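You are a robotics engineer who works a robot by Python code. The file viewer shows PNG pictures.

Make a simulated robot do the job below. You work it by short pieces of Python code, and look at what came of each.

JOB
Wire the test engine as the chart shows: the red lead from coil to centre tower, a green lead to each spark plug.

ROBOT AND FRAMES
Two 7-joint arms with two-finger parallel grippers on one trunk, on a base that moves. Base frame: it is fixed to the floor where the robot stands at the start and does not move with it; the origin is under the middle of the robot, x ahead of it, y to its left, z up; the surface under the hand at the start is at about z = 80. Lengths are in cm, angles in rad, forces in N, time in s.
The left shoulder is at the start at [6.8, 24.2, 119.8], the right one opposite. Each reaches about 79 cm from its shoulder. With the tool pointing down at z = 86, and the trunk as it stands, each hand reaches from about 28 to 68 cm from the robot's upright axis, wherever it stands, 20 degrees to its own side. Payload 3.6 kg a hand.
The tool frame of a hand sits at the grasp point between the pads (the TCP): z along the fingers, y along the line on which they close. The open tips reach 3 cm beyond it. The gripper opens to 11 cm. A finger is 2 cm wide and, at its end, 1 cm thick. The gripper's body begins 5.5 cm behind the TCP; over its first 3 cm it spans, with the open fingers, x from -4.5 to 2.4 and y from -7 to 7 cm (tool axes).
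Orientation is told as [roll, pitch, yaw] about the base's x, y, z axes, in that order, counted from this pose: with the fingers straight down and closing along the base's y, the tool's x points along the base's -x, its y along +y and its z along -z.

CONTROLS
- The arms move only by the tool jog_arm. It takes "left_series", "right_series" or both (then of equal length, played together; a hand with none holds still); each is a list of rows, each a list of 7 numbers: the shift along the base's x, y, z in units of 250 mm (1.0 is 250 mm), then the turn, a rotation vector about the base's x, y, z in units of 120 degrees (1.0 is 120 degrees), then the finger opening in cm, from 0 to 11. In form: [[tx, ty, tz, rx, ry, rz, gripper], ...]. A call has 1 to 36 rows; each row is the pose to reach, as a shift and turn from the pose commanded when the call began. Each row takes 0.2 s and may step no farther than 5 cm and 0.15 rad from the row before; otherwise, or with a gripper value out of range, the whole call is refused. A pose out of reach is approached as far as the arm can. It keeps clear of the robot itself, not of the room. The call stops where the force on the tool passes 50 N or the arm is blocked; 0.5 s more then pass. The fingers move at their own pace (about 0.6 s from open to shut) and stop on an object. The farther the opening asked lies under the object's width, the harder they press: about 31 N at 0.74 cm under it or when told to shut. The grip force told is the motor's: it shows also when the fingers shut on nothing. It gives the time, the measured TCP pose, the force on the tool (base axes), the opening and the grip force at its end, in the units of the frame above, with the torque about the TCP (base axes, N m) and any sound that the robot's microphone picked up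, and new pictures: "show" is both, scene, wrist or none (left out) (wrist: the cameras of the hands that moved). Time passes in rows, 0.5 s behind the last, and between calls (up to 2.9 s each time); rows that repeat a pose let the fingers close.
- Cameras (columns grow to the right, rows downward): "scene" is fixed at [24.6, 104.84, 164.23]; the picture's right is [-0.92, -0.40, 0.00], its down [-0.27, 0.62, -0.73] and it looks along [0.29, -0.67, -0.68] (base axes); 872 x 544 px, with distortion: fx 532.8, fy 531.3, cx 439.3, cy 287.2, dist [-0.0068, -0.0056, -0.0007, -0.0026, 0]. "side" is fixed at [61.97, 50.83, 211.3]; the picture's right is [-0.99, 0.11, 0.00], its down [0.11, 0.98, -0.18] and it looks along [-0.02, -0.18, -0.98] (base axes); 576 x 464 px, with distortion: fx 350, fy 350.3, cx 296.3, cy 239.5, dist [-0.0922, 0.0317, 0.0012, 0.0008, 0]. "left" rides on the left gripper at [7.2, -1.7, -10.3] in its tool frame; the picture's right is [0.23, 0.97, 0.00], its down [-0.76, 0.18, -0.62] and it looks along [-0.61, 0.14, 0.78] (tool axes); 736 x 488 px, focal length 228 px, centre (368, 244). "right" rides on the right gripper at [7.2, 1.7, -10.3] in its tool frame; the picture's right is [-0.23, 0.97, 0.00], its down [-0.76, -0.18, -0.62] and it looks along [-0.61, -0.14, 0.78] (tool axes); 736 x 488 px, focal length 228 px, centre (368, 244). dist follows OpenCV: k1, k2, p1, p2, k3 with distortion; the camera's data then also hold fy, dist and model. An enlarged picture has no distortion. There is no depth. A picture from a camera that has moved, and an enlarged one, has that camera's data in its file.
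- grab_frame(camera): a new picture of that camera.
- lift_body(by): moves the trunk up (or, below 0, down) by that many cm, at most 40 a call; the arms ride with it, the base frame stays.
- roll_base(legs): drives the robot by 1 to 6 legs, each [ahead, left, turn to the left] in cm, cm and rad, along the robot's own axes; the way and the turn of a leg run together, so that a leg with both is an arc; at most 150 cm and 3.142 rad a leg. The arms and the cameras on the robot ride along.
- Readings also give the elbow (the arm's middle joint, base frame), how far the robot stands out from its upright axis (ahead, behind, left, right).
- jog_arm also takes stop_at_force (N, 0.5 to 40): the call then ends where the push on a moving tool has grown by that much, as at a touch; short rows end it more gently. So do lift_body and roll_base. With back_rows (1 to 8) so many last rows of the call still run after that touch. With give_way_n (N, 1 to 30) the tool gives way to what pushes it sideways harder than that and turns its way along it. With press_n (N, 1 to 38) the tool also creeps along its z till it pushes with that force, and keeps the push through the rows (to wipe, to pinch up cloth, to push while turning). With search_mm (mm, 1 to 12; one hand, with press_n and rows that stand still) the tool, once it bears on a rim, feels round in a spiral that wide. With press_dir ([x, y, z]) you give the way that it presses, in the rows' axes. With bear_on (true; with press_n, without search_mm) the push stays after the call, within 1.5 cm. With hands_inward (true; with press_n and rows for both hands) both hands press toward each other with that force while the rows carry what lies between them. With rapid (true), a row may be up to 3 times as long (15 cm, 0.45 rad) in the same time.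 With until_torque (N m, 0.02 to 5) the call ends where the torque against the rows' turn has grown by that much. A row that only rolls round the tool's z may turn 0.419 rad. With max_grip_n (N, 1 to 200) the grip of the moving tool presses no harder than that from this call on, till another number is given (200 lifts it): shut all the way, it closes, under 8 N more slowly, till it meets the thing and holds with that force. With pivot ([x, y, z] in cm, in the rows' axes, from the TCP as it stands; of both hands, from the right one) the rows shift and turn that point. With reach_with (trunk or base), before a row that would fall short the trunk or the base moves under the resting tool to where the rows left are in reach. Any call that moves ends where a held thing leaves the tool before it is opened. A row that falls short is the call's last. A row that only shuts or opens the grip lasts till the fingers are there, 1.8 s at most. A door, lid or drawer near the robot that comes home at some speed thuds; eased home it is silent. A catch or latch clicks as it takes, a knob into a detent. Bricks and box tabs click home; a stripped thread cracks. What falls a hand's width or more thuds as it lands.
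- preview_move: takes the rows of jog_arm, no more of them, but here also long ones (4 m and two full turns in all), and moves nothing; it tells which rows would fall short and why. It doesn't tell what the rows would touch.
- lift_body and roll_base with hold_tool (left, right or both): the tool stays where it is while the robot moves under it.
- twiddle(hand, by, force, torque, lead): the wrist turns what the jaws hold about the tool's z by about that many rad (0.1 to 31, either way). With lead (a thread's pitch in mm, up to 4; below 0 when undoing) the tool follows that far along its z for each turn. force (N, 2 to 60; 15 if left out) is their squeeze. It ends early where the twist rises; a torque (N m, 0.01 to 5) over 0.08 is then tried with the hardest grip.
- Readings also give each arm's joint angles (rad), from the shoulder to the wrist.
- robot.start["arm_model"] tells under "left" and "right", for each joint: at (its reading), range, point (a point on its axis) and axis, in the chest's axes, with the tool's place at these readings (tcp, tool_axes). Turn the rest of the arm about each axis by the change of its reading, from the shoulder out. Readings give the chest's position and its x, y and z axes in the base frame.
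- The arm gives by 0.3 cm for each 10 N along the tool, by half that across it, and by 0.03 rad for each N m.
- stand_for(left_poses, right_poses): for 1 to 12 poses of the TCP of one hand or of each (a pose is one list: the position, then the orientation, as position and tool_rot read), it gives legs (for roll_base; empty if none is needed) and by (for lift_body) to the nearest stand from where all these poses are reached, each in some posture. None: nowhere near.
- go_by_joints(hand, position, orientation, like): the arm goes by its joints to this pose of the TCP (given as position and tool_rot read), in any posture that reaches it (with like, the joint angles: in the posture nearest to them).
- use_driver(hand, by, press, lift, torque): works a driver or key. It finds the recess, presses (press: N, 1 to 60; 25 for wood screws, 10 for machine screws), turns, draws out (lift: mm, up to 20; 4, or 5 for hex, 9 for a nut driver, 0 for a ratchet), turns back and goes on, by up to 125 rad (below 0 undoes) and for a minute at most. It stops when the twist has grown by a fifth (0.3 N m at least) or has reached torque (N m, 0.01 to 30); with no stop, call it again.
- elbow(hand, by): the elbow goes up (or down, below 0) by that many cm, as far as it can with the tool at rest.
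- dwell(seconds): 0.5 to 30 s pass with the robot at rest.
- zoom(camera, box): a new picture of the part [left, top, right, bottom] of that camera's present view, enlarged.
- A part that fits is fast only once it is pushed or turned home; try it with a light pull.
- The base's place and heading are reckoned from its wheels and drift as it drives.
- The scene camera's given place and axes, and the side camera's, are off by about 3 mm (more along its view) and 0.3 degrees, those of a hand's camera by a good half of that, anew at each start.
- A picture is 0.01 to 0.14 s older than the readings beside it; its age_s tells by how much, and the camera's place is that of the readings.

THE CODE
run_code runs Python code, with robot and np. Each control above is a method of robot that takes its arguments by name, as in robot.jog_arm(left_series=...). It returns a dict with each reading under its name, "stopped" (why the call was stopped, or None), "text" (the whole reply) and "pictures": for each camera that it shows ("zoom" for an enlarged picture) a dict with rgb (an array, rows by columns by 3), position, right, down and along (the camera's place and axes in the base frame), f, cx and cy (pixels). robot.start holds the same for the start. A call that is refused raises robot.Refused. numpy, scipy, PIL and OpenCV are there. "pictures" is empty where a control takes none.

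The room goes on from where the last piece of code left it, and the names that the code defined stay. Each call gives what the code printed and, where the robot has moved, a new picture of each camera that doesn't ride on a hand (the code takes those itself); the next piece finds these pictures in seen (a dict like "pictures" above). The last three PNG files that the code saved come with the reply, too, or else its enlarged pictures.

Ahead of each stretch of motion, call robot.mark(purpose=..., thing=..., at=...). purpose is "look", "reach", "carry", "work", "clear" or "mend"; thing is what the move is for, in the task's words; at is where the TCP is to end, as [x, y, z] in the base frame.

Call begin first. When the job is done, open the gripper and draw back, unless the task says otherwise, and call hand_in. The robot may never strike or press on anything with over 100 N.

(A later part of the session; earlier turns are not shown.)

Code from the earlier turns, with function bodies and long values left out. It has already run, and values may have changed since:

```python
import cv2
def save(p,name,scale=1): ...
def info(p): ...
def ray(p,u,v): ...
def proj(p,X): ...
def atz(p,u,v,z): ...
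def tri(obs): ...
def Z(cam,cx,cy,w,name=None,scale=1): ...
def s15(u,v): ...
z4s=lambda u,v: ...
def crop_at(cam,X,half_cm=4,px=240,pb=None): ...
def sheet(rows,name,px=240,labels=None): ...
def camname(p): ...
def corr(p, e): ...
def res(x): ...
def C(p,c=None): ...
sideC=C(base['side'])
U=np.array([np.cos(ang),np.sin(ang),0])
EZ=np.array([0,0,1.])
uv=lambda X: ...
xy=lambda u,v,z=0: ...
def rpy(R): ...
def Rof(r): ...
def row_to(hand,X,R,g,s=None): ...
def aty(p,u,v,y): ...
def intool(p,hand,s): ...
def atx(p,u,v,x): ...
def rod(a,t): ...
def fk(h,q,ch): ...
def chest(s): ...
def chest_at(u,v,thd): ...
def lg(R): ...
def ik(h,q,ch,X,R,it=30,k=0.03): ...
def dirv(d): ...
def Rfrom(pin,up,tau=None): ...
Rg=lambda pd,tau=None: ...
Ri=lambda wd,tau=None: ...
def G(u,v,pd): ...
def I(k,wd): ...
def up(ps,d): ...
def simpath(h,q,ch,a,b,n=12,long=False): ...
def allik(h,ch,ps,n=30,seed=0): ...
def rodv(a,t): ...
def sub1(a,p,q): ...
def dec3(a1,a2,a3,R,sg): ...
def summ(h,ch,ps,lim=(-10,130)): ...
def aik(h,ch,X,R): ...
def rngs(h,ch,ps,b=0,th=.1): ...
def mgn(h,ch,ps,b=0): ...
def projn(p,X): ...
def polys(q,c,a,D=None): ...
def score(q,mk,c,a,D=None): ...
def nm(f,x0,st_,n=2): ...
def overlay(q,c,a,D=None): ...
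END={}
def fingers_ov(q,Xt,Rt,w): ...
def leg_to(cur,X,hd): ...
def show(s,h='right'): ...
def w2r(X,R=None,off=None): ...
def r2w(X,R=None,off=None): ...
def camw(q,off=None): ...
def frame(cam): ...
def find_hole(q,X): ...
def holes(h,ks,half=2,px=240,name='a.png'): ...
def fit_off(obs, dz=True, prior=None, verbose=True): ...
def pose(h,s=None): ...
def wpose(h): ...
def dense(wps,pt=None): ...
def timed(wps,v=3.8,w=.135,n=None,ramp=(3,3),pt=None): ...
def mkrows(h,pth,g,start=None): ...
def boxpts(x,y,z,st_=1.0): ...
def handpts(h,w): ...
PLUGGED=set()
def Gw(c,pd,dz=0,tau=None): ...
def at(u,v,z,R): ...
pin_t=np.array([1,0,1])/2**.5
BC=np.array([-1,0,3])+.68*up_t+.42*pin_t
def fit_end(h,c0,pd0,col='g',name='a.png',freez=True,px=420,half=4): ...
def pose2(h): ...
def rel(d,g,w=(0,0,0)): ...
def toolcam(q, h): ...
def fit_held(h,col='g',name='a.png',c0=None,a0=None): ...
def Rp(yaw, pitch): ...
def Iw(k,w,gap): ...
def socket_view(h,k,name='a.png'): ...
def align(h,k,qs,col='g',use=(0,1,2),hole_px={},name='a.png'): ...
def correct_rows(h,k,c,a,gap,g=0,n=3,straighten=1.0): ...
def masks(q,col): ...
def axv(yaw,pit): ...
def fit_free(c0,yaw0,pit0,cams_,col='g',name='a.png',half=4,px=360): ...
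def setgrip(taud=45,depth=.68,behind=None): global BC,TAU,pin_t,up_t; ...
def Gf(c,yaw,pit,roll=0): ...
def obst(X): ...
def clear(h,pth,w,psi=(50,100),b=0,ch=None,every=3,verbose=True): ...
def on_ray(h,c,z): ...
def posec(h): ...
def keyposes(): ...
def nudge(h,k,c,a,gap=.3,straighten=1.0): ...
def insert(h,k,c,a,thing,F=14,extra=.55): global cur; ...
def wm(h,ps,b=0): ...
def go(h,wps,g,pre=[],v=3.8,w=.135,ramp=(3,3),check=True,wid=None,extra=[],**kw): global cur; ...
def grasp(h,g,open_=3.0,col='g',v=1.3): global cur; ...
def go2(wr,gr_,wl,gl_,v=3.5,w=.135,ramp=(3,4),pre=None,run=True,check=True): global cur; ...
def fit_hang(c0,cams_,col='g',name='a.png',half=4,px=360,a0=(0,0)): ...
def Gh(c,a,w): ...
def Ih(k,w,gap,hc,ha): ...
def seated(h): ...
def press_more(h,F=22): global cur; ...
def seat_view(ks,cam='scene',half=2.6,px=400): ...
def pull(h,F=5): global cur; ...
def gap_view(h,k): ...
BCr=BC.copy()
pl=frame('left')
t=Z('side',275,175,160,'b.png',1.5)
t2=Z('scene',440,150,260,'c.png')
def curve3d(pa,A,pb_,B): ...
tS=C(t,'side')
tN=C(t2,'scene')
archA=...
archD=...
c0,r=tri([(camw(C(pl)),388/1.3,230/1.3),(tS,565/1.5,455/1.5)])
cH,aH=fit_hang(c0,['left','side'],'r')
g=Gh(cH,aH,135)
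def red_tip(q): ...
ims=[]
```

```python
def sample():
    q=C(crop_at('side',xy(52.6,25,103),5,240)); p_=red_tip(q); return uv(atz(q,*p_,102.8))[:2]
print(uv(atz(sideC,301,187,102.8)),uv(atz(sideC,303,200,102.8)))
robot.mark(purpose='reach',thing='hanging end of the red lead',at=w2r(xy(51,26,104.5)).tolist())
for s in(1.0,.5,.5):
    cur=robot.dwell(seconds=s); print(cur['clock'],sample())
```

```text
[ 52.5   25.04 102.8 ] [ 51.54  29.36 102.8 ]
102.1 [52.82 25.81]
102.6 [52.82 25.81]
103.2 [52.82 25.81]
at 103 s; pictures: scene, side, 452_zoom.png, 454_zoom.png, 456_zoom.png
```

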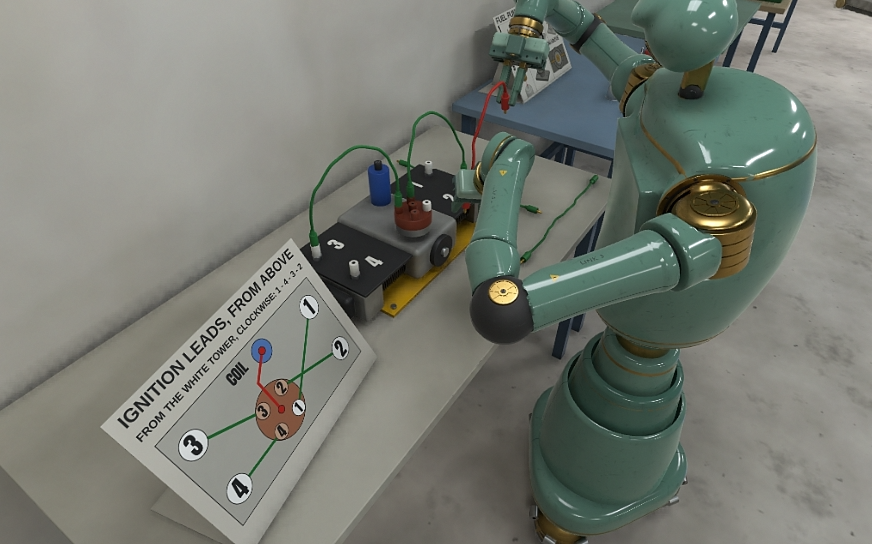

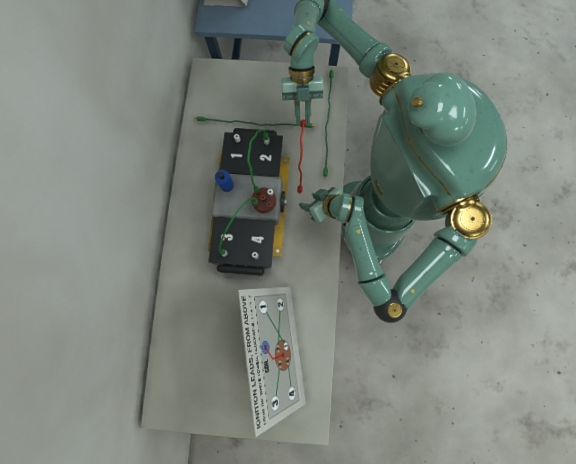

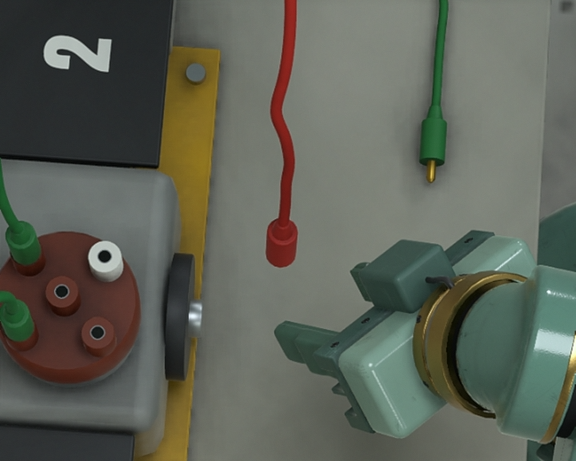

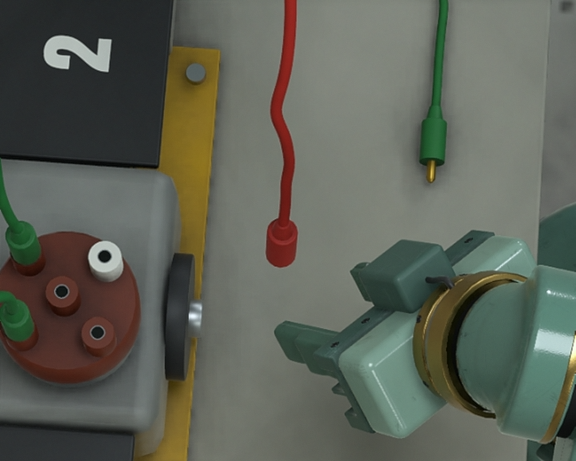

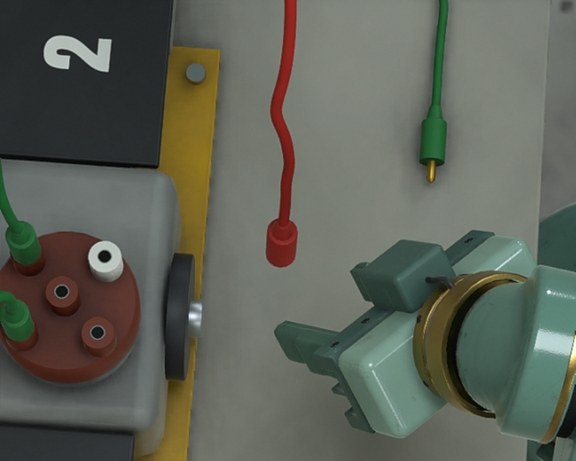

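```python
cH,aH=fit_hang(xy(52.82,25.8,102.8),['left','side'],'r',half=3.3)
cL,aL=fit_hang(cH,['left'],'r',name='b.png',half=3.3,a0=aH[:2]/-aH[2])
if np.linalg.norm(cL-cH)<.5 and aL@aH>.995:
    setgrip(45,.78); am=(aL+aH)/np.linalg.norm(aL+aH); g=Gh(cL*.7+cH*.3,am,135)
    hcl,hal=grasp('left',g,open_=4.0,col='r')
```

```text
boot [ 52.8   25.42 102.15] axis [ 0.01  0.14 -0.99]
boot [ 52.75  25.46 102.19] axis [ 0.01  0.14 -0.99]
t 105.0 stop None | uv [ 52.    27.63 103.85] F [0.6, 0.7, 0.6] w 1.59 gf 31.2 
 q [1.388, 0.393, -1.293, 2.08, 1.464, -1.44, 0.749] elbow [ 27.4   58.67 111.31] chest [ 16.64  14.76 120.07]
at [ 51.23  26.82 104.18] aim [ 51.29  26.63 104.12]
held: along 0.14 side -0.03 up -0.02 | yaw -0.2 pitch -0.3 deg
at 105 s; pictures: scene, side, b.png, a.png
```

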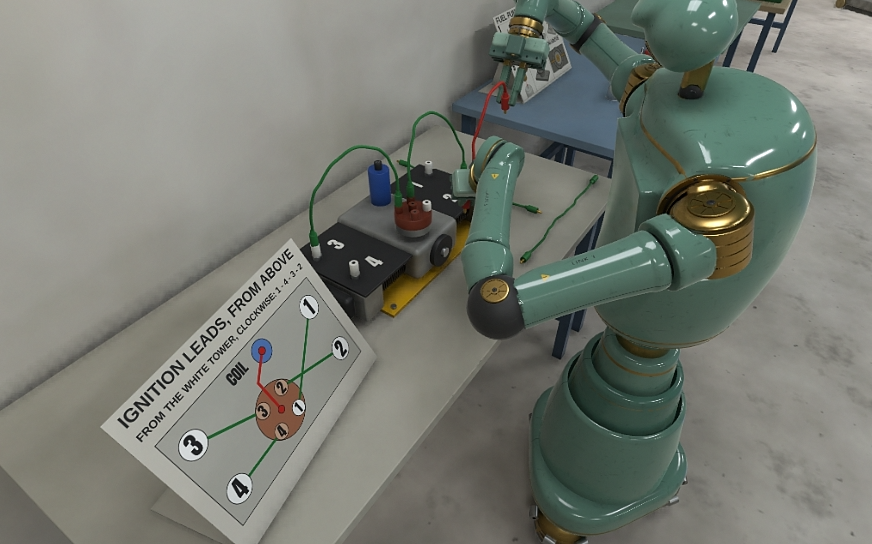

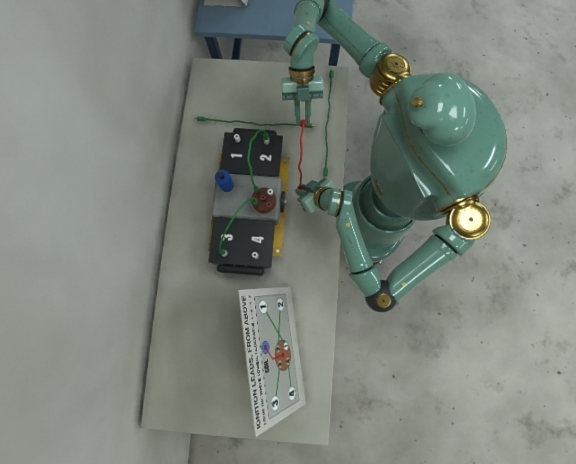

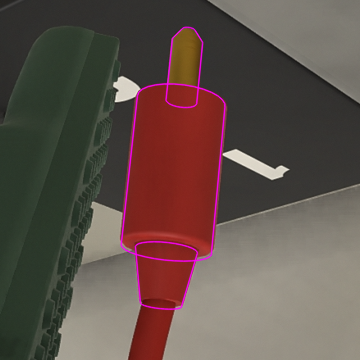

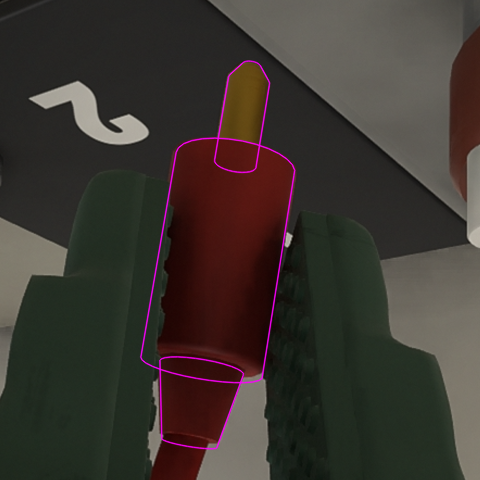

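```python
hc,ha=fit_held('right','r',name='c.png',c0=BCr)
tr=Ih('CO',280,.8,hc,ha); tl=Ih('TC',180,.9,hcl,hal)
wr=[at(60,19,119,Rp(279,86)),at(68,24,117.5,Ri(280)),at(77.5,23,113.5,Ri(280)),at(79.6,22.1,107.5,Ri(280)),tr]
wl=[at(56,27.5,105,Ri(152)),at(62,28.1,105.5,Ri(175)),at(64.8,28.05,104,Ri(180)),tl]
def densify(A): tt=np.linspace(0,len(A)-1,60); return np.stack([np.interp(tt,range(len(A)),A[:,j]) for j in range(3)],1)
CAB=[densify(archA),densify(archD)]
from scipy.spatial import cKDTree
def cabclear(h,pth,w=1.6):
    f,bd,cm=handpts(h,w); T_=cKDTree(np.vstack(CAB)); pin=np.array([BC+s*pin_t for s in(0,1.4,2.8)])
    return [round(min(T_.query(X+np.vstack([f,bd,pin])@R.T)[0].min(),T_.query(X+cm@R.T)[0].min()-2.1,T_.query(X-19*R[:,2])[0]-5.5),1) for X,R in pth]
def pair(wr,wl,v):
    n=max(len(timed([pose2(h)]+W,v=v,ramp=(3,4))) for h,W in(('right',wr),('left',wl)))
    a=timed([pose2('right')]+wr,v=v,ramp=(3,4),n=n); b=timed([pose2('left')]+wl,v=v,ramp=(3,4),n=n)
    d=np.array([(x[0]+x[1]@BC)-(y[0]+y[1]@BC) for x,y in zip(a,b)]); print('horiz',np.linalg.norm(d[:,:2],axis=1).round()); print('vert',d[:,2].round())
    ca,cb=np.array(cabclear('right',a)),np.array(cabclear('left',b)); print(ca); print(cb); return np.linalg.norm(d,axis=1).max(),min(ca.min(),cb.min())
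dm,cm_=pair(wr,wl,2.8)
if dm<23 and cm_>.7 and ha@pin_t>.98:
    robot.mark(purpose='carry',thing='red lead to coil and centre tower',at=w2r(tr[0]).tolist())
    if go2(wr,0,wl,0,v=2.8,check=False):
        qs,pb=socket_view('left','TC','a.png')
        qsr,pb=socket_view('right','CO','b.png')
```

```text
held: along -0.22 side 0.01 up 0.02 | yaw 0.1 pitch 1.7 deg
horiz [14. 13. 11. 10.  9.  9.  9. 10. 12. 13. 15. 16. 16. 16. 16. 16. 16.]
vert [16. 16. 15. 15. 14. 14. 13. 12. 12. 11. 10.  8.  6.  4.  3.  3.  2.]
[13.6 12.7 11.1  9.3  7.4  5.7  3.9  2.2  2.8  3.7  5.6  6.4  6.6  6.6
  6.5  6.6  6.7]
[12.8 12.6 11.9 11.1 10.3  9.5  8.6  7.8  7.   6.1  5.   3.7  2.6  1.7
  1.5  1.4  1.4]
17 rows {'fing': (2.24, 'coil', 16), 'body': (9.83, 'coil', 16), 'cam': (12.96, 'P1', 16), 'wrist': (15.87, 'wall', 16), 'fore': (16.67, 'wall', 16)}
17 rows {'fing': (1.05, 'T3', 16), 'body': (9.04, 'T1', 16), 'cam': (12.89, 'T1', 16), 'wrist': (17.04, 'T1', 16), 'fore': (17.83, 'T1', 16)}
hand to hand 10.9
t 108.9 stop None | uv [ 80.58  20.95 105.8 ] F [0.1, -0.4, -0.3] w 1.57 gf 30.3 
 q [1.522, 0.731, -1.229, 1.031, -1.529, 1.485, 1.623] elbow [ 60.6  -10.19 116.17] chest [ 16.65  14.76 120.1 ]
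t 108.9 stop None | uv [ 63.8   29.14 103.17] F [-0.7, -0.7, 0.0] w 1.58 gf 31.1 
 q [1.421, 0.101, -1.36, 1.674, 1.122, -1.625, 1.527] elbow [ 33.32  51.57 111.64] chest [ 16.65  14.76 120.1 ]
at 109 s; pictures: scene, side, c.png, a.png, b.png
```

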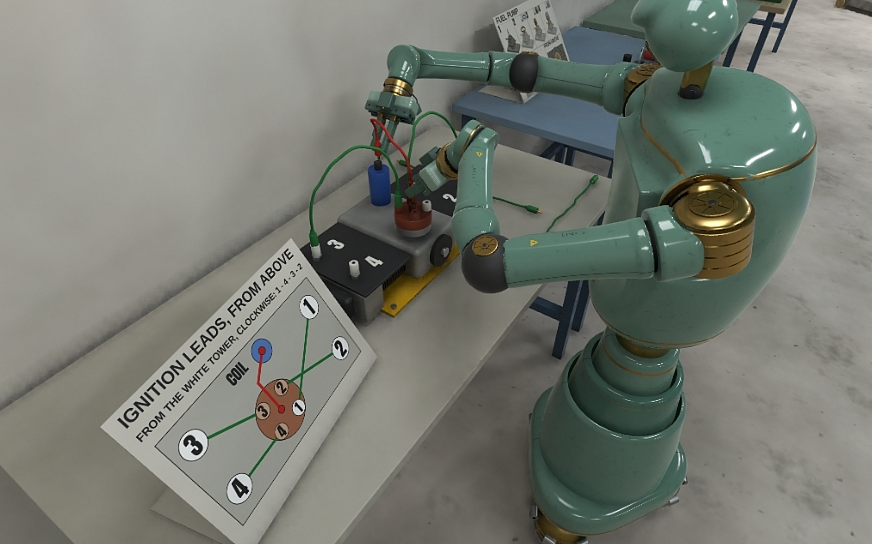

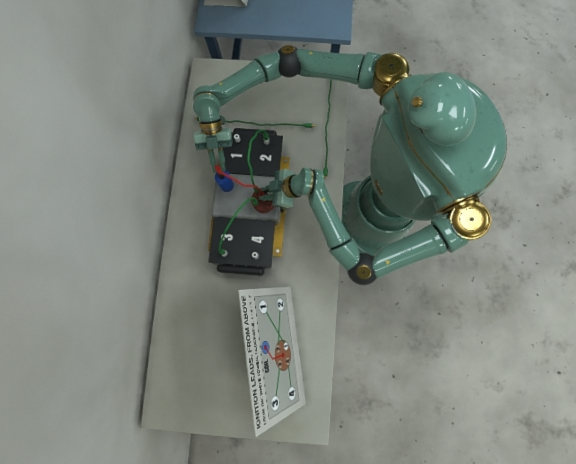

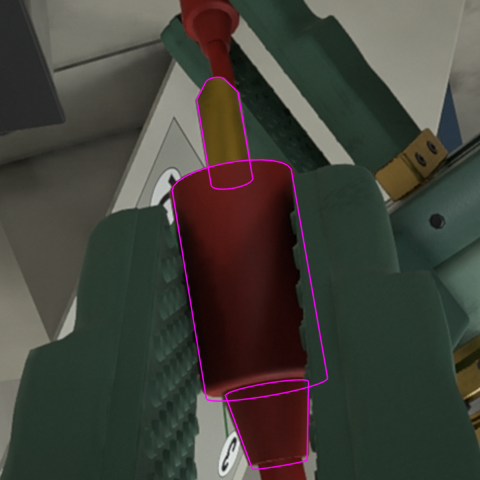

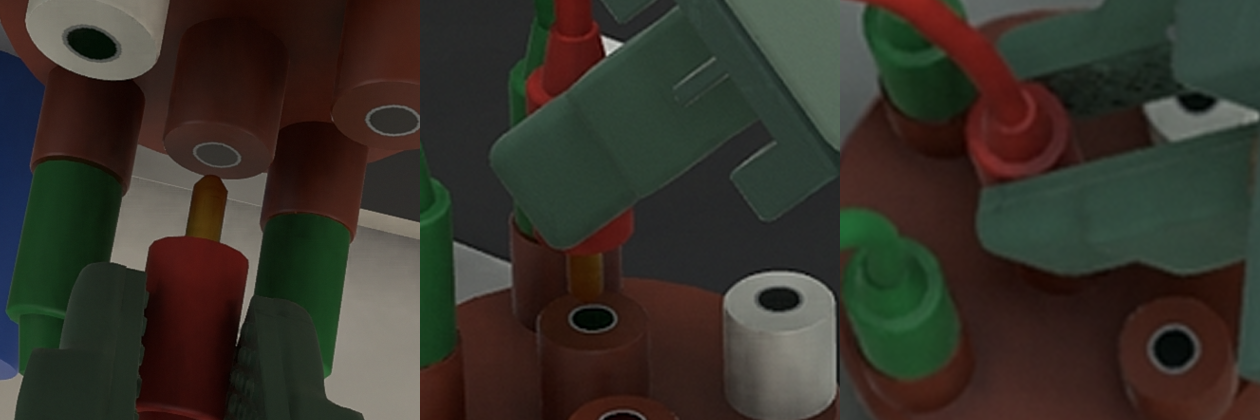

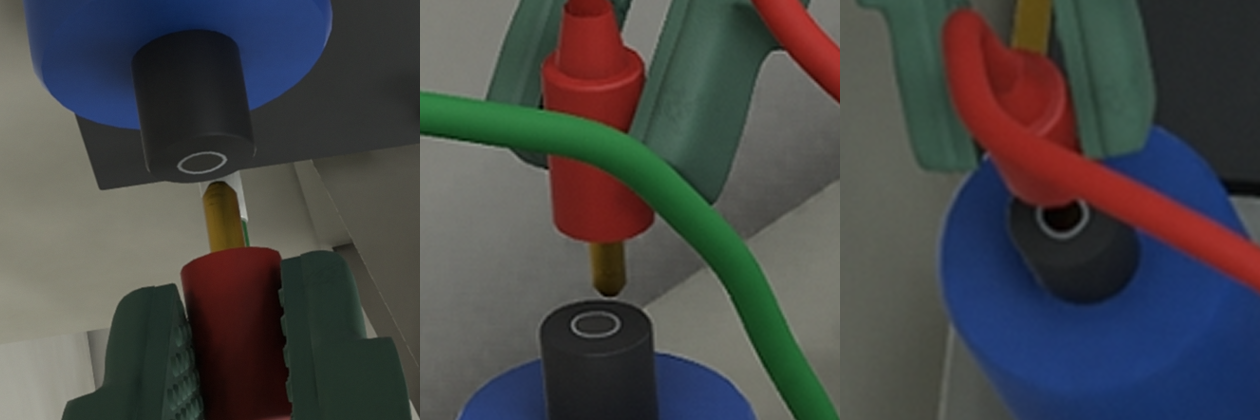

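```python
print([qs[0]['rgb'][y,x].tolist() for x,y in((195,290),(225,80),(207,215),(190,165))],[qs[1]['rgb'][y,x].tolist() for x,y in((165,275),(190,240),(170,370),(150,35))])
_m1=masks
def masks(q,col):
    b,p_=_m1(q,col)
    if col=='r':
        a=cv2.GaussianBlur(q['rgb'].astype(np.float32),(0,0),.7); gr=a[...,1]/(a[...,0]+1); br=a[...,2]/(a[...,0]+1); bg=a[...,2]/(a[...,1]+1)
        keep=(b==np.float32(-0.03))|(a.max(2)<22); grn=(gr>1.6)&(bg<.62)
        pin=np.minimum(np.minimum(np.clip((.55-bg)/.12,-1,1),np.clip((1.1-gr)/.2,-1,1)),np.clip((gr-.36)/.08,-1,1))
        nb=np.minimum(np.clip((.44-gr)/.08,-1,1),-pin)
        b=np.where(keep,b,nb); p_=np.where(keep,p_,3*pin); b[grn]=-.1
    return b,p_
cl,al=align('left','TC',qs,'r',hole_px={0:(218,154),1:(172.5,319)},name='a.png')
cr,ar=align('right','CO',qsr,'r',hole_px={0:(202,162.5),1:(176,324.5),2:(223,215)},name='b.png')
```

```text
[[70, 19, 15], [38, 17, 12], [70, 48, 10], [60, 43, 36]] [[55, 28, 3], [83, 24, 19], [53, 28, 22], [88, 19, 14]]
 cam 0 hole [218 154] shift [-0.14 -0.1  -0.3 ]
 cam 1 hole [172.5 319. ] shift [-0.01 -0.01  0.01]
tip - hole (u,v,z) [ 0.15 -0.02  0.37] tilt deg [-0.21 -0.77] | in tool: along 0.43 side -0.16 up -0.16
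 cam 0 hole [202.  162.5] shift [-0.03 -0.12 -0.27]
 cam 1 hole [176.  324.5] shift [ 0.01  0.01 -0.01]
 cam 2 hole [223 215] shift [ 0.02 -0.03  0.01]
tip - hole (u,v,z) [-0.18 -0.23  0.51] tilt deg [-0.63  0.81] | in tool: along 0.05 side -0.09 up 0.05
at 109 s; pictures: a.png, b.png
```

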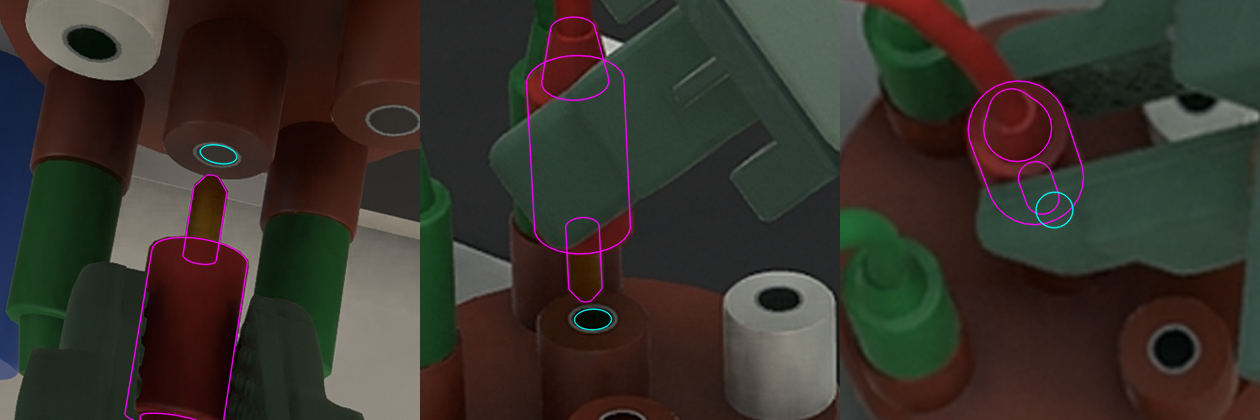

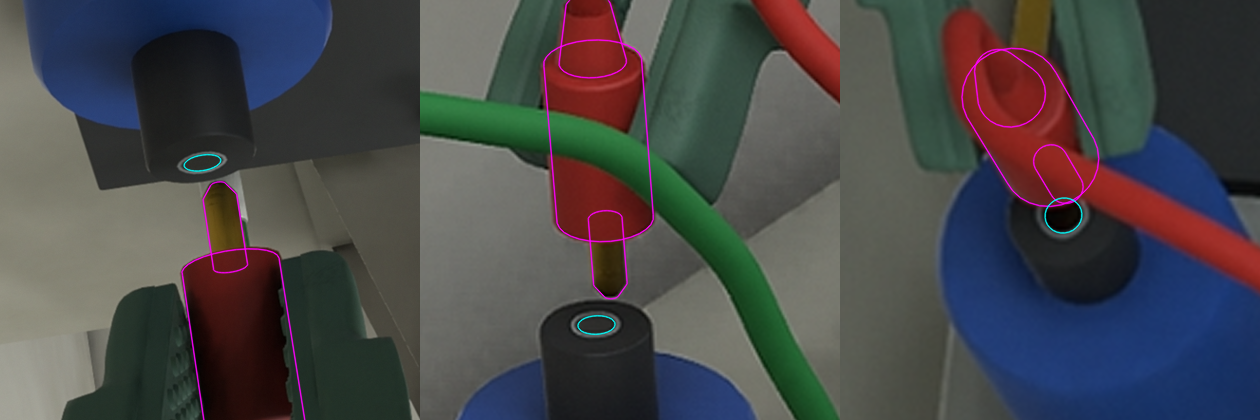

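```python
insert('right','CO',cr,ar,'red lead into the coil',F=26,extra=.9)
if seated('right'):
    PLUGGED.add('CO'); qs,pb=socket_view('left','TC','a.png')
sheet([[gap_view('right','CO')]],'b.png',400)
```

```text
t 111.9 stop None | uv [ 80.77  21.19 103.76] F [3.5, 1.1, 14.3] w 1.57 gf 30.9 
 q [1.478, 0.716, -1.218, 1.005, -1.511, 1.45, 1.592] elbow [ 60.19  -9.86 115.24] chest [ 16.48  14.78 120.16]
went 2.04 need 1.91 heard snap
at 112 s; pictures: scene, side, a.png, b.png
```

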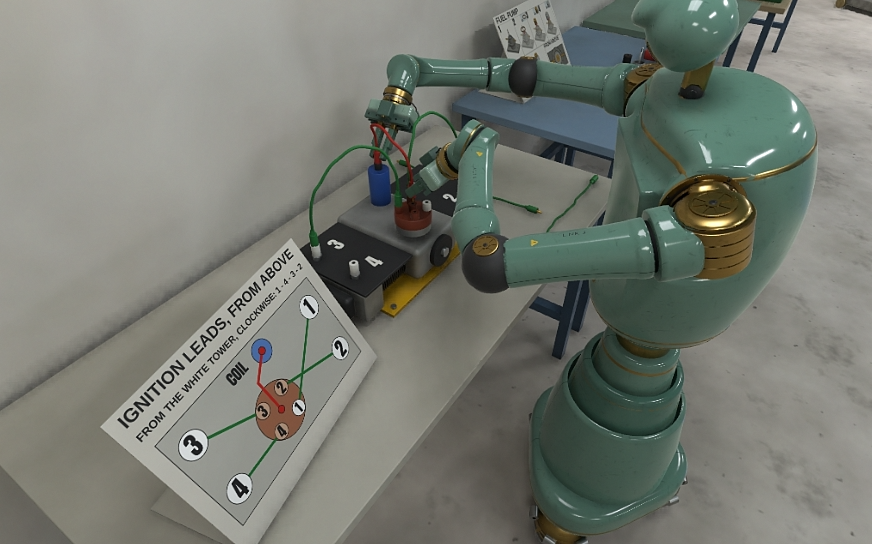

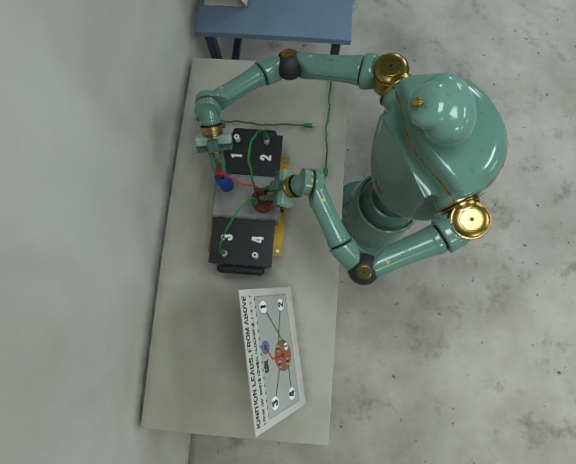

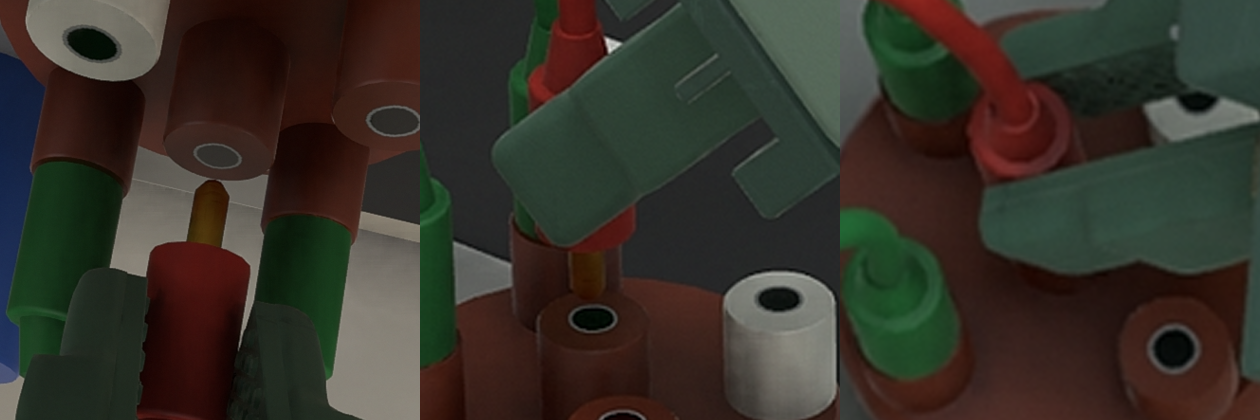

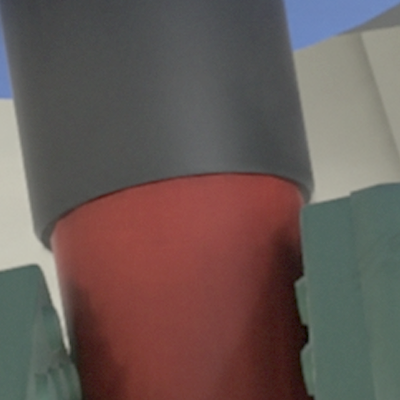

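```python
cl,al=align('left','TC',qs,'r',hole_px={0:(218,155),1:(172.5,319)},name='a.png')
insert('left','TC',cl,al,'red lead into the centre tower',F=26,extra=.9); print(cur['right_force'])
def pull2(F=3.5,k={'left':.058,'right':.052}):
    global cur
    d={h:(F+cur[h+'_force'][2])*k[h] for h in k}
    cur=robot.jog_arm(**{h+'_series':[rel(d[h]*s*EZ,0) for s in(.5,1)] for h in k}); print('pull',d,cur['left_force'],cur['right_force'],cur.get('heard'))
if seated('left'):
    PLUGGED.add('TC'); pull2()
sheet([[gap_view('right','CO'),gap_view('left','TC')]],'b.png',400)
```

```text
cam 0 hole [218 155] shift [-0.15 -0.1  -0.31]
 cam 1 hole [172.5 319. ] shift [-0.01 -0.01  0.01]
tip - hole (u,v,z) [0.06 0.01 0.47] tilt deg [-0.25 -0.81] | in tool: along 0.45 side -0.09 up -0.07
t 114.7 stop None | uv [ 63.7   29.05 101.32] F [-1.1, -0.9, 11.9] w 1.58 gf 31.4 
 q [1.381, 0.106, -1.381, 1.672, 1.052, -1.587, 1.52] elbow [ 33.12  51.68 110.36] chest [ 16.27  14.68 120.05]
went 1.97 need 1.87 heard snap
[4.3, 1.9, 15.1]
pull {'left': 0.8932000000000001, 'right': 0.9672000000000001} [-2.9, 0.2, -5.9] [-2.0, 0.6, -2.1] None
at 115 s; pictures: scene, side, a.png, b.png
```

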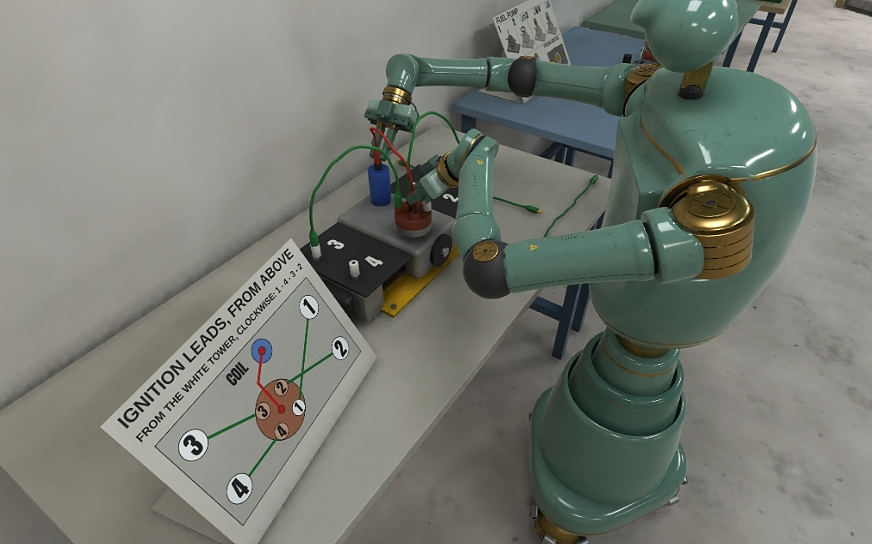

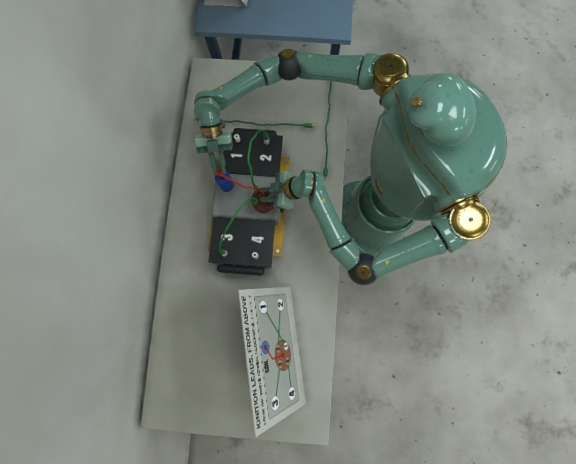

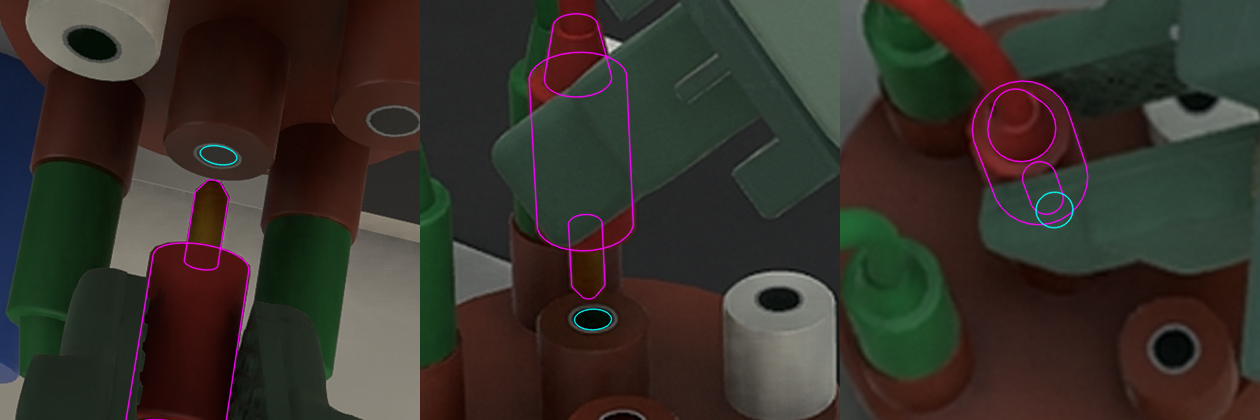

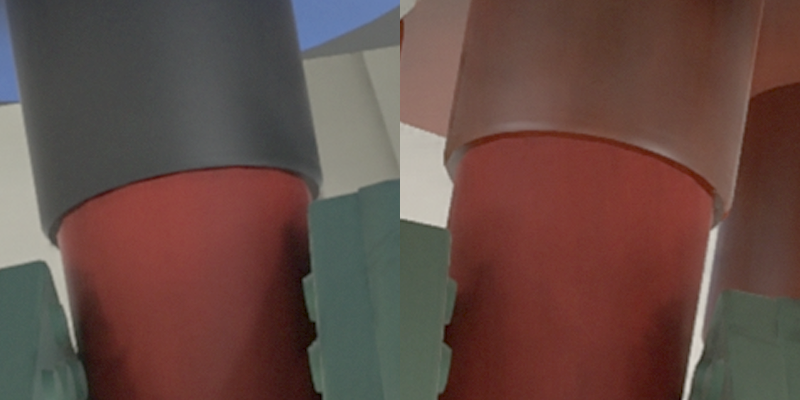

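```python
setgrip(45,.72); cB=np.r_[END['B_far'][0][:2],81.0]; Bf=Gw(cB,0)
sl=pose2('left'); sr=pose2('right'); pre={'left':[rel(-.25*EZ,2.3)],'right':[rel(-.1*EZ,3.0)]}
wl=[(sl[0]-5*U+2.5*EZ,sl[1]),at(52,24,103,Ri(160)),at(45.5,17.5,98,Ri(135))]
wr=[(sr[0]-4.5*sr[1][:,2],sr[1]),at(84,7,106,Rp(300,68)),at(91,-6,96,Rp(345,20)),up(Bf,3.5)]
pair(wr,wl,3.5)
robot.mark(purpose='reach',thing='green lead for spark plug 1',at=w2r(Bf[0]).tolist())
if go2(wr,3.0,wl,2.3,pre=pre,check=False,run=False): pass
```

```text
horiz [16. 18. 21. 25. 28. 31. 34. 36. 39. 41. 42. 44. 46. 48. 49. 51. 53. 55.
 56. 56. 57.]
vert [  3.   4.   4.   4.   4.   3.   3.   3.   2.   1.   0.  -1.  -2.  -4.
  -5.  -6.  -8. -10. -12. -13. -14.]
[ 7.2  7.1  8.4 10.4 12.1 13.8 15.3 16.5 17.7 18.  18.2 18.3 18.5 17.7
 16.5 15.5 14.6 14.  13.9 14.  14.1]
[ 2.2  2.7  3.8  5.1  6.5  7.9  9.3 10.5 11.6 12.6 13.5 14.4 15.4 16.4
 17.4 18.3 19.3 20.2 21.  21.3 21.4]
21 rows {'fing': (0.53, 'CO', 0), 'body': (5.29, 'deck', 20), 'cam': (9.4, 'wall', 12), 'wrist': (8.25, 'P1', 20), 'fore': (9.05, 'P1', 20)}
21 rows {'fing': (0.12, 'TC', 0), 'body': (6.83, 'TC', 0), 'cam': (12.47, 'T1', 0), 'wrist': (14.58, 'TC', 0), 'fore': (15.38, 'TC', 0)}
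hand to hand 12.7
NOT RUN True right hand would fall short: row 9 (row 9: the arm is stretched; short by 1.2 cm and 0.07 rad; another posture of the arm reaches the last pose; with reach_with the robot looks for a place from which the rows are in reach)
at 115 s; pictures: scene, side
```

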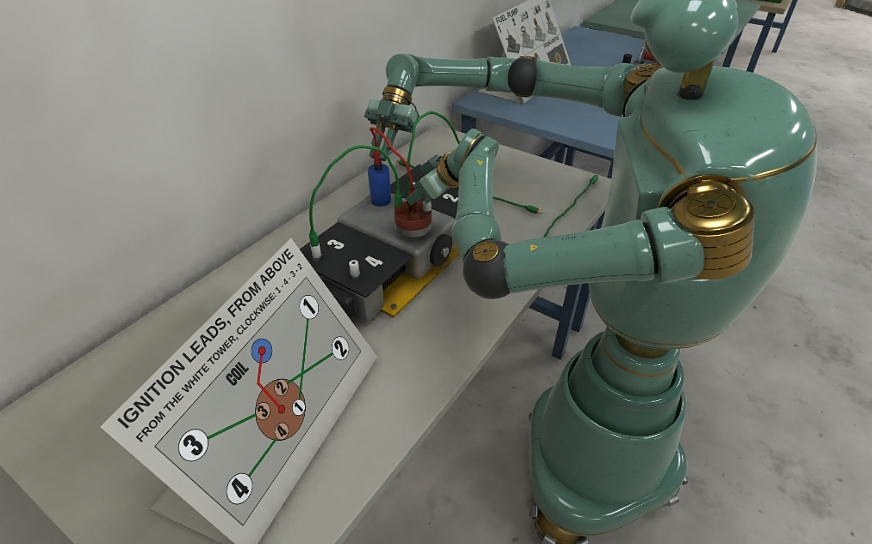

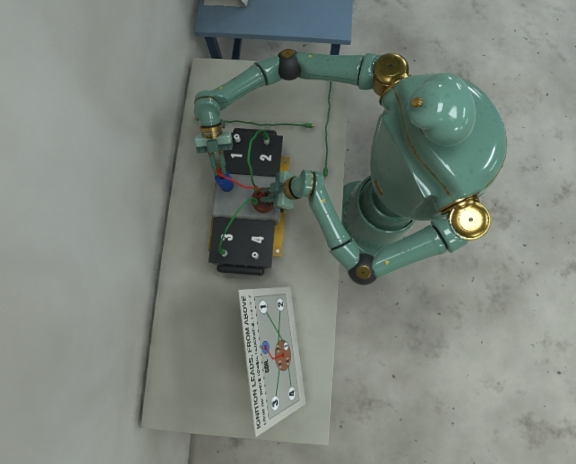

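```python
wr=[(sr[0]-4.5*sr[1][:,2],sr[1]),at(80.5,5,104,Rp(296,66)),at(89,-7,95,Rp(343,20)),up(Bf,3.5)]
dm,cm_=pair(wr,wl,3.5)
print(robot.preview_move(right_series=mkrows('right',wr+[Bf],3,sr))['text'])
if cm_>1.5 and go2(wr,3.0,wl,2.3,pre=pre,check=False):
    c1,pd1=fit_end('right',cB,0); t=Z('side',255,175,130,'b.png',1.5); t2=Z('scene',400,170,200,'c.png')
```

```text
horiz [16. 18. 21. 24. 27. 30. 32. 35. 37. 39. 41. 43. 45. 46. 48. 50. 52. 54.
 55. 56. 57.]
vert [  3.   4.   4.   3.   2.   2.   1.   0.  -0.  -1.  -2.  -3.  -4.  -5.
  -6.  -7.  -9. -11. -12. -13. -14.]
[ 7.2  7.1  8.1  9.1 10.3 11.4 12.1 13.2 14.5 14.9 15.4 15.9 16.4 16.
 15.1 14.3 13.8 13.5 13.6 13.9 14.1]
[ 2.2  2.7  3.8  5.1  6.5  7.9  9.3 10.5 11.6 12.6 13.5 14.4 15.4 16.4
 17.4 18.3 19.3 20.2 21.  21.3 21.4]
every row is in reach
21 rows {'fing': (0.51, 'CO', 0), 'body': (5.29, 'deck', 20), 'cam': (10.17, 'wall', 20), 'wrist': (8.25, 'P1', 20), 'fore': (9.05, 'P1', 20)}
21 rows {'fing': (0.12, 'TC', 0), 'body': (6.83, 'TC', 0), 'cam': (12.47, 'T1', 0), 'wrist': (14.58, 'TC', 0), 'fore': (15.38, 'TC', 0)}
hand to hand 12.8
t 120.4 stop None | uv [95.45 -7.01 86.66] F [0.0, 0.8, 1.2] w 3.05 gf 0.1 
 q [1.356, 0.951, -1.698, 0.96, -2.388, 0.592, 0.873] elbow [ 57.55 -17.49 112.47] chest [ 16.56  14.8  120.2 ]
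t 120.4 stop None | uv [45.17 19.66 99.59] F [0.0, 0.2, 0.6] w 2.24 gf 0.0 
 q [1.243, 0.319, -1.447, 2.285, 1.141, -1.405, 1.059] elbow [ 27.55  56.1  106.84] chest [ 16.56  14.8  120.2 ]
boot [95.9  -8.59 80.97] 0.2 expected [95.91 -8.67 81.  ] 0
at 120 s; pictures: scene, side, a.png, b.png, c.png
```

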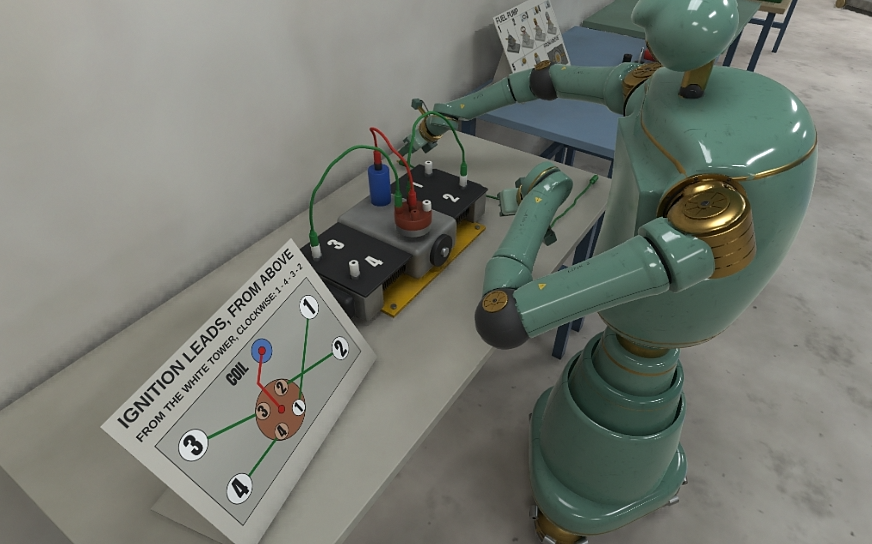

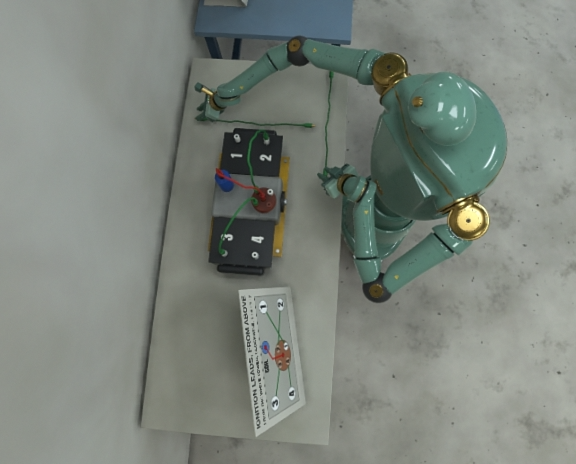

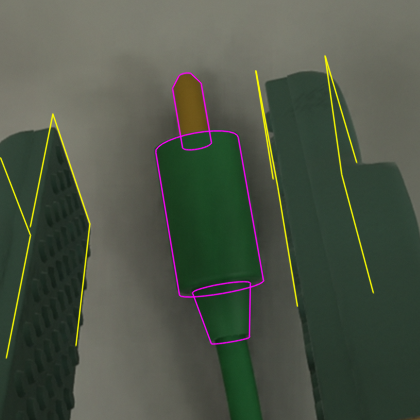

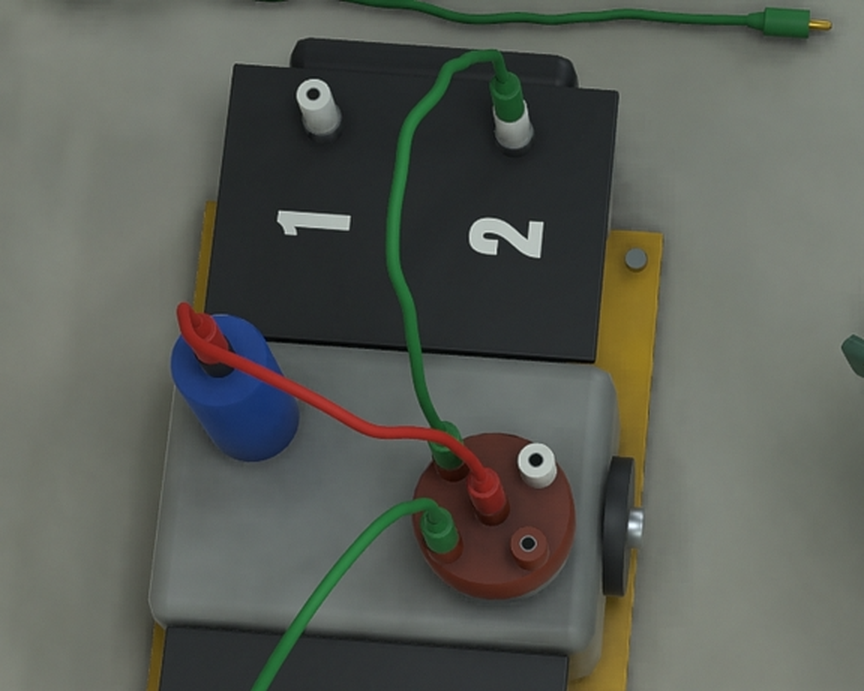

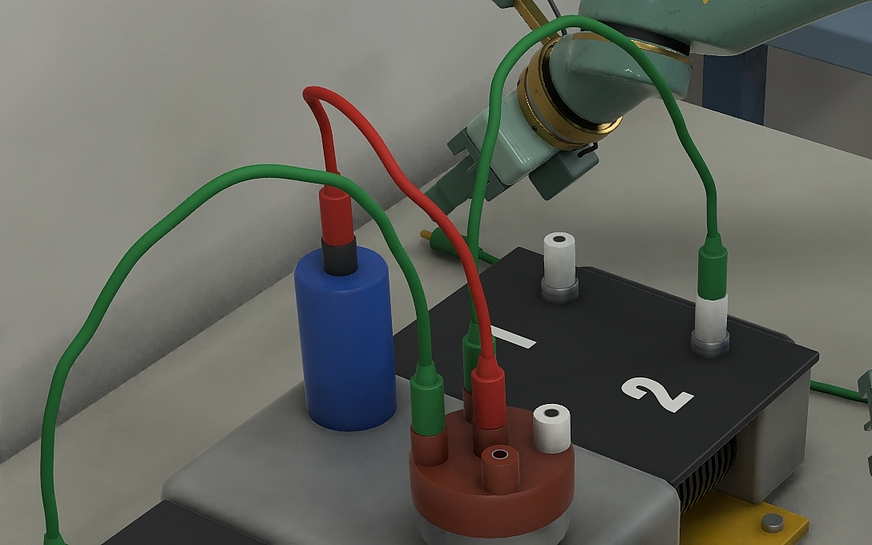

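```python
hc,ha=grasp('right',Gw(np.r_[c1[:2],81.02]-.08*U,pd1)); BCr=BC.copy()
H=at(55,-4,120,Rp(-80,80))
if 1.4<cur['right_grip_width']<1.7 and np.linalg.norm(hc-BC)<.4:
    robot.mark(purpose='carry',thing='green lead for spark plug 1',at=w2r(H[0]).tolist())
    wr=[at(94,-9,87,Rp(-2,6)),at(78,-14,100,Rp(-22,45)),at(62,-18,110,Rp(-52,75)),at(56.5,-13,116.5,Rp(-71,80)),H]
    go2(wr,0,[at(46,17,96,Ri(132))],(2.3,5),v=3.0,ramp=(3,6))
```

```text
t 122.1 stop None | uv [95.45 -7.39 82.9 ] F [-0.2, 0.3, 0.3] w 1.51 gf 31.2 
 q [1.269, 0.876, -1.674, 0.82, -2.353, 0.492, 0.881] elbow [ 57.95 -15.63 110.48] chest [ 16.56  14.8  120.2 ]
at [94.12 -8.79 83.1 ] aim [94.04 -8.59 83.13]
held: along -0.01 side 0.02 up 0.02 | yaw 0.3 pitch -1.1 deg
26 rows {'fing': (1.02, 'table', 0), 'body': (4.39, 'deck', 0), 'cam': (10.15, 'wall', 0), 'wrist': (6.21, 'cover', 0), 'fore': (7.01, 'cover', 0)}
26 rows {'fing': (11.94, 'pulley', 25), 'body': (15.52, 'pulley', 25), 'cam': (18.0, 'table', 25), 'wrist': (23.72, 'cap', 25), 'fore': (24.52, 'cap', 25)}
hand to hand 28.4
t 128.9 stop None | uv [ 56.63  -4.9  121.91] F [-0.3, 0.3, 0.2] w 1.52 gf 31.0 
 q [2.429, 1.677, -1.58, 2.089, -1.581, 2.138, 1.82] elbow [ 44.46 -33.17 119.61] chest [ 16.58  14.78 120.03]
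t 128.9 stop None | uv [45.46 19.3  97.59] F [0.5, 0.1, -0.9] w 5.06 gf 0.1 
 q [1.211, 0.323, -1.468, 2.231, 1.129, -1.318, 0.932] elbow [ 27.33  56.09 105.56] chest [ 16.58  14.78 120.03]
at 129 s; pictures: scene, side, a.png
```

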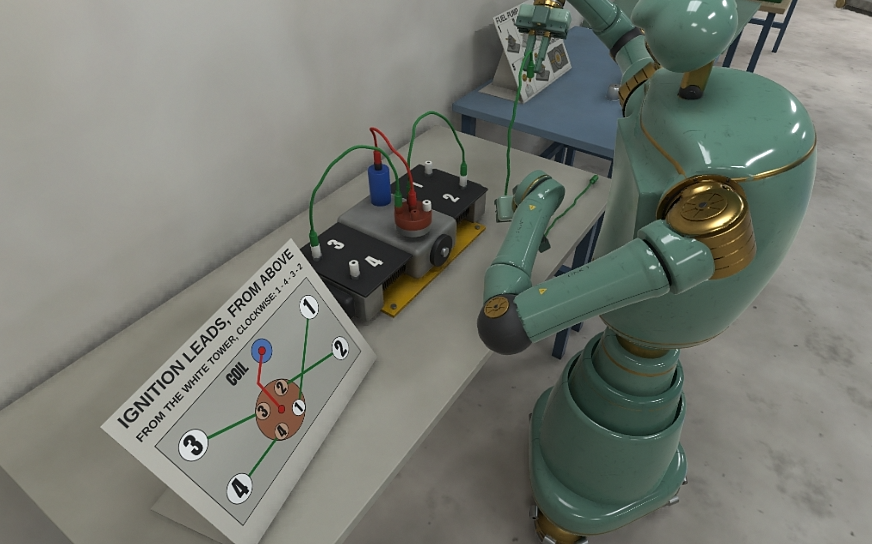

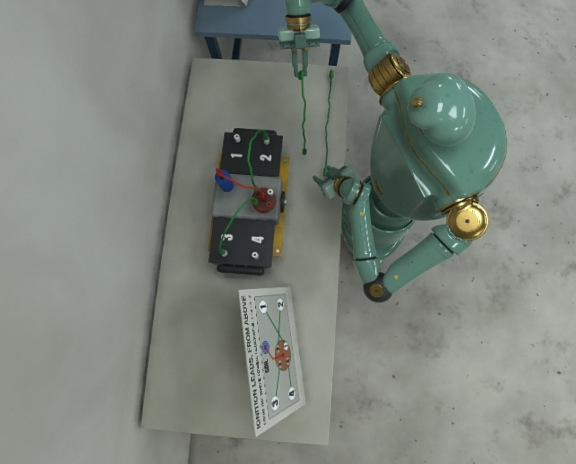

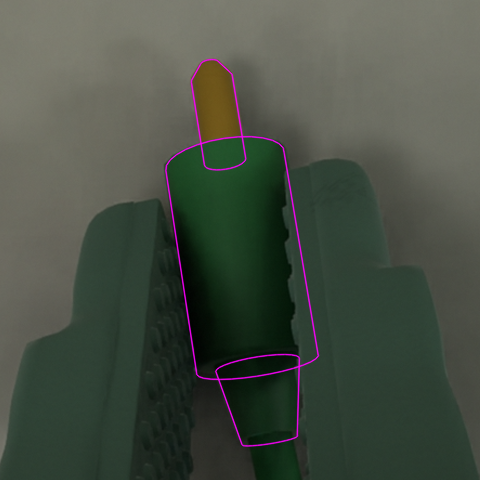

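```python
def blob(q,col,X):
    b,_=masks(q,col); dep=(X-q['position'])@q['along']; k=int(1.05*q['f']/dep)|1
    m=cv2.morphologyEx((b>.3).astype(np.uint8),cv2.MORPH_OPEN,cv2.getStructuringElement(cv2.MORPH_ELLIPSE,(k,k)))
    n,lab,stt,cen=cv2.connectedComponentsWithStats(m); c0=projn(q,X)[0]
    return min(cen[1:],key=lambda c:np.linalg.norm(c-c0))
def find_hang(X,col='g'):
    ql=camw(C(crop_at('left',w2r(X),7,360,frame('left')))); qs_=C(crop_at('side',X,7,360))
    c0,r=tri([(ql,*blob(ql,col,X)),(qs_,*blob(qs_,col,X))]); print(uv(c0),r)
    return fit_hang(c0,['left','side'],col,half=3.5)
cH,aH=find_hang(xy(51.8,8,90.6))
if np.linalg.norm(cH-xy(51.8,8,90.6))<4:
    setgrip(45,.8); g=Gh(cH,-EZ,132)
    robot.mark(purpose='reach',thing='hanging end of the green lead for spark plug 1',at=w2r(g[0]).tolist())
    go('left',[(g[0]+3.5*dirv(132)+.5*EZ,g[1])],5.0)
    cH1,aH1=find_hang(cH)
```

```text
[52.75  8.7  90.4 ] [0.07, 0.07]
boot [52.75  8.63 90.32] axis [ 0.01  0.01 -1.  ]
5 rows {'fing': (7.42, 'block', 4), 'body': (9.48, 'pulley', 4), 'cam': (12.71, 'table', 4), 'wrist': (17.35, 'pulley', 4), 'fore': (18.14, 'pulley', 4)}
t 132.8 stop None | uv [50.05 13.68 92.26] F [0.6, 0.3, -0.4] w 5.06 gf 0.1 
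 q [1.119, 0.106, -1.527, 1.918, 0.99, -1.211, 0.833] elbow [ 29.6   49.83 102.45] chest [ 16.6   14.75 120.03]
[52.78  8.36 90.24] [0.01, 0.01]
boot [52.81  8.33 90.18] axis [ 0.01 -0.   -1.  ]
at 133 s; pictures: scene, side, a.png
```

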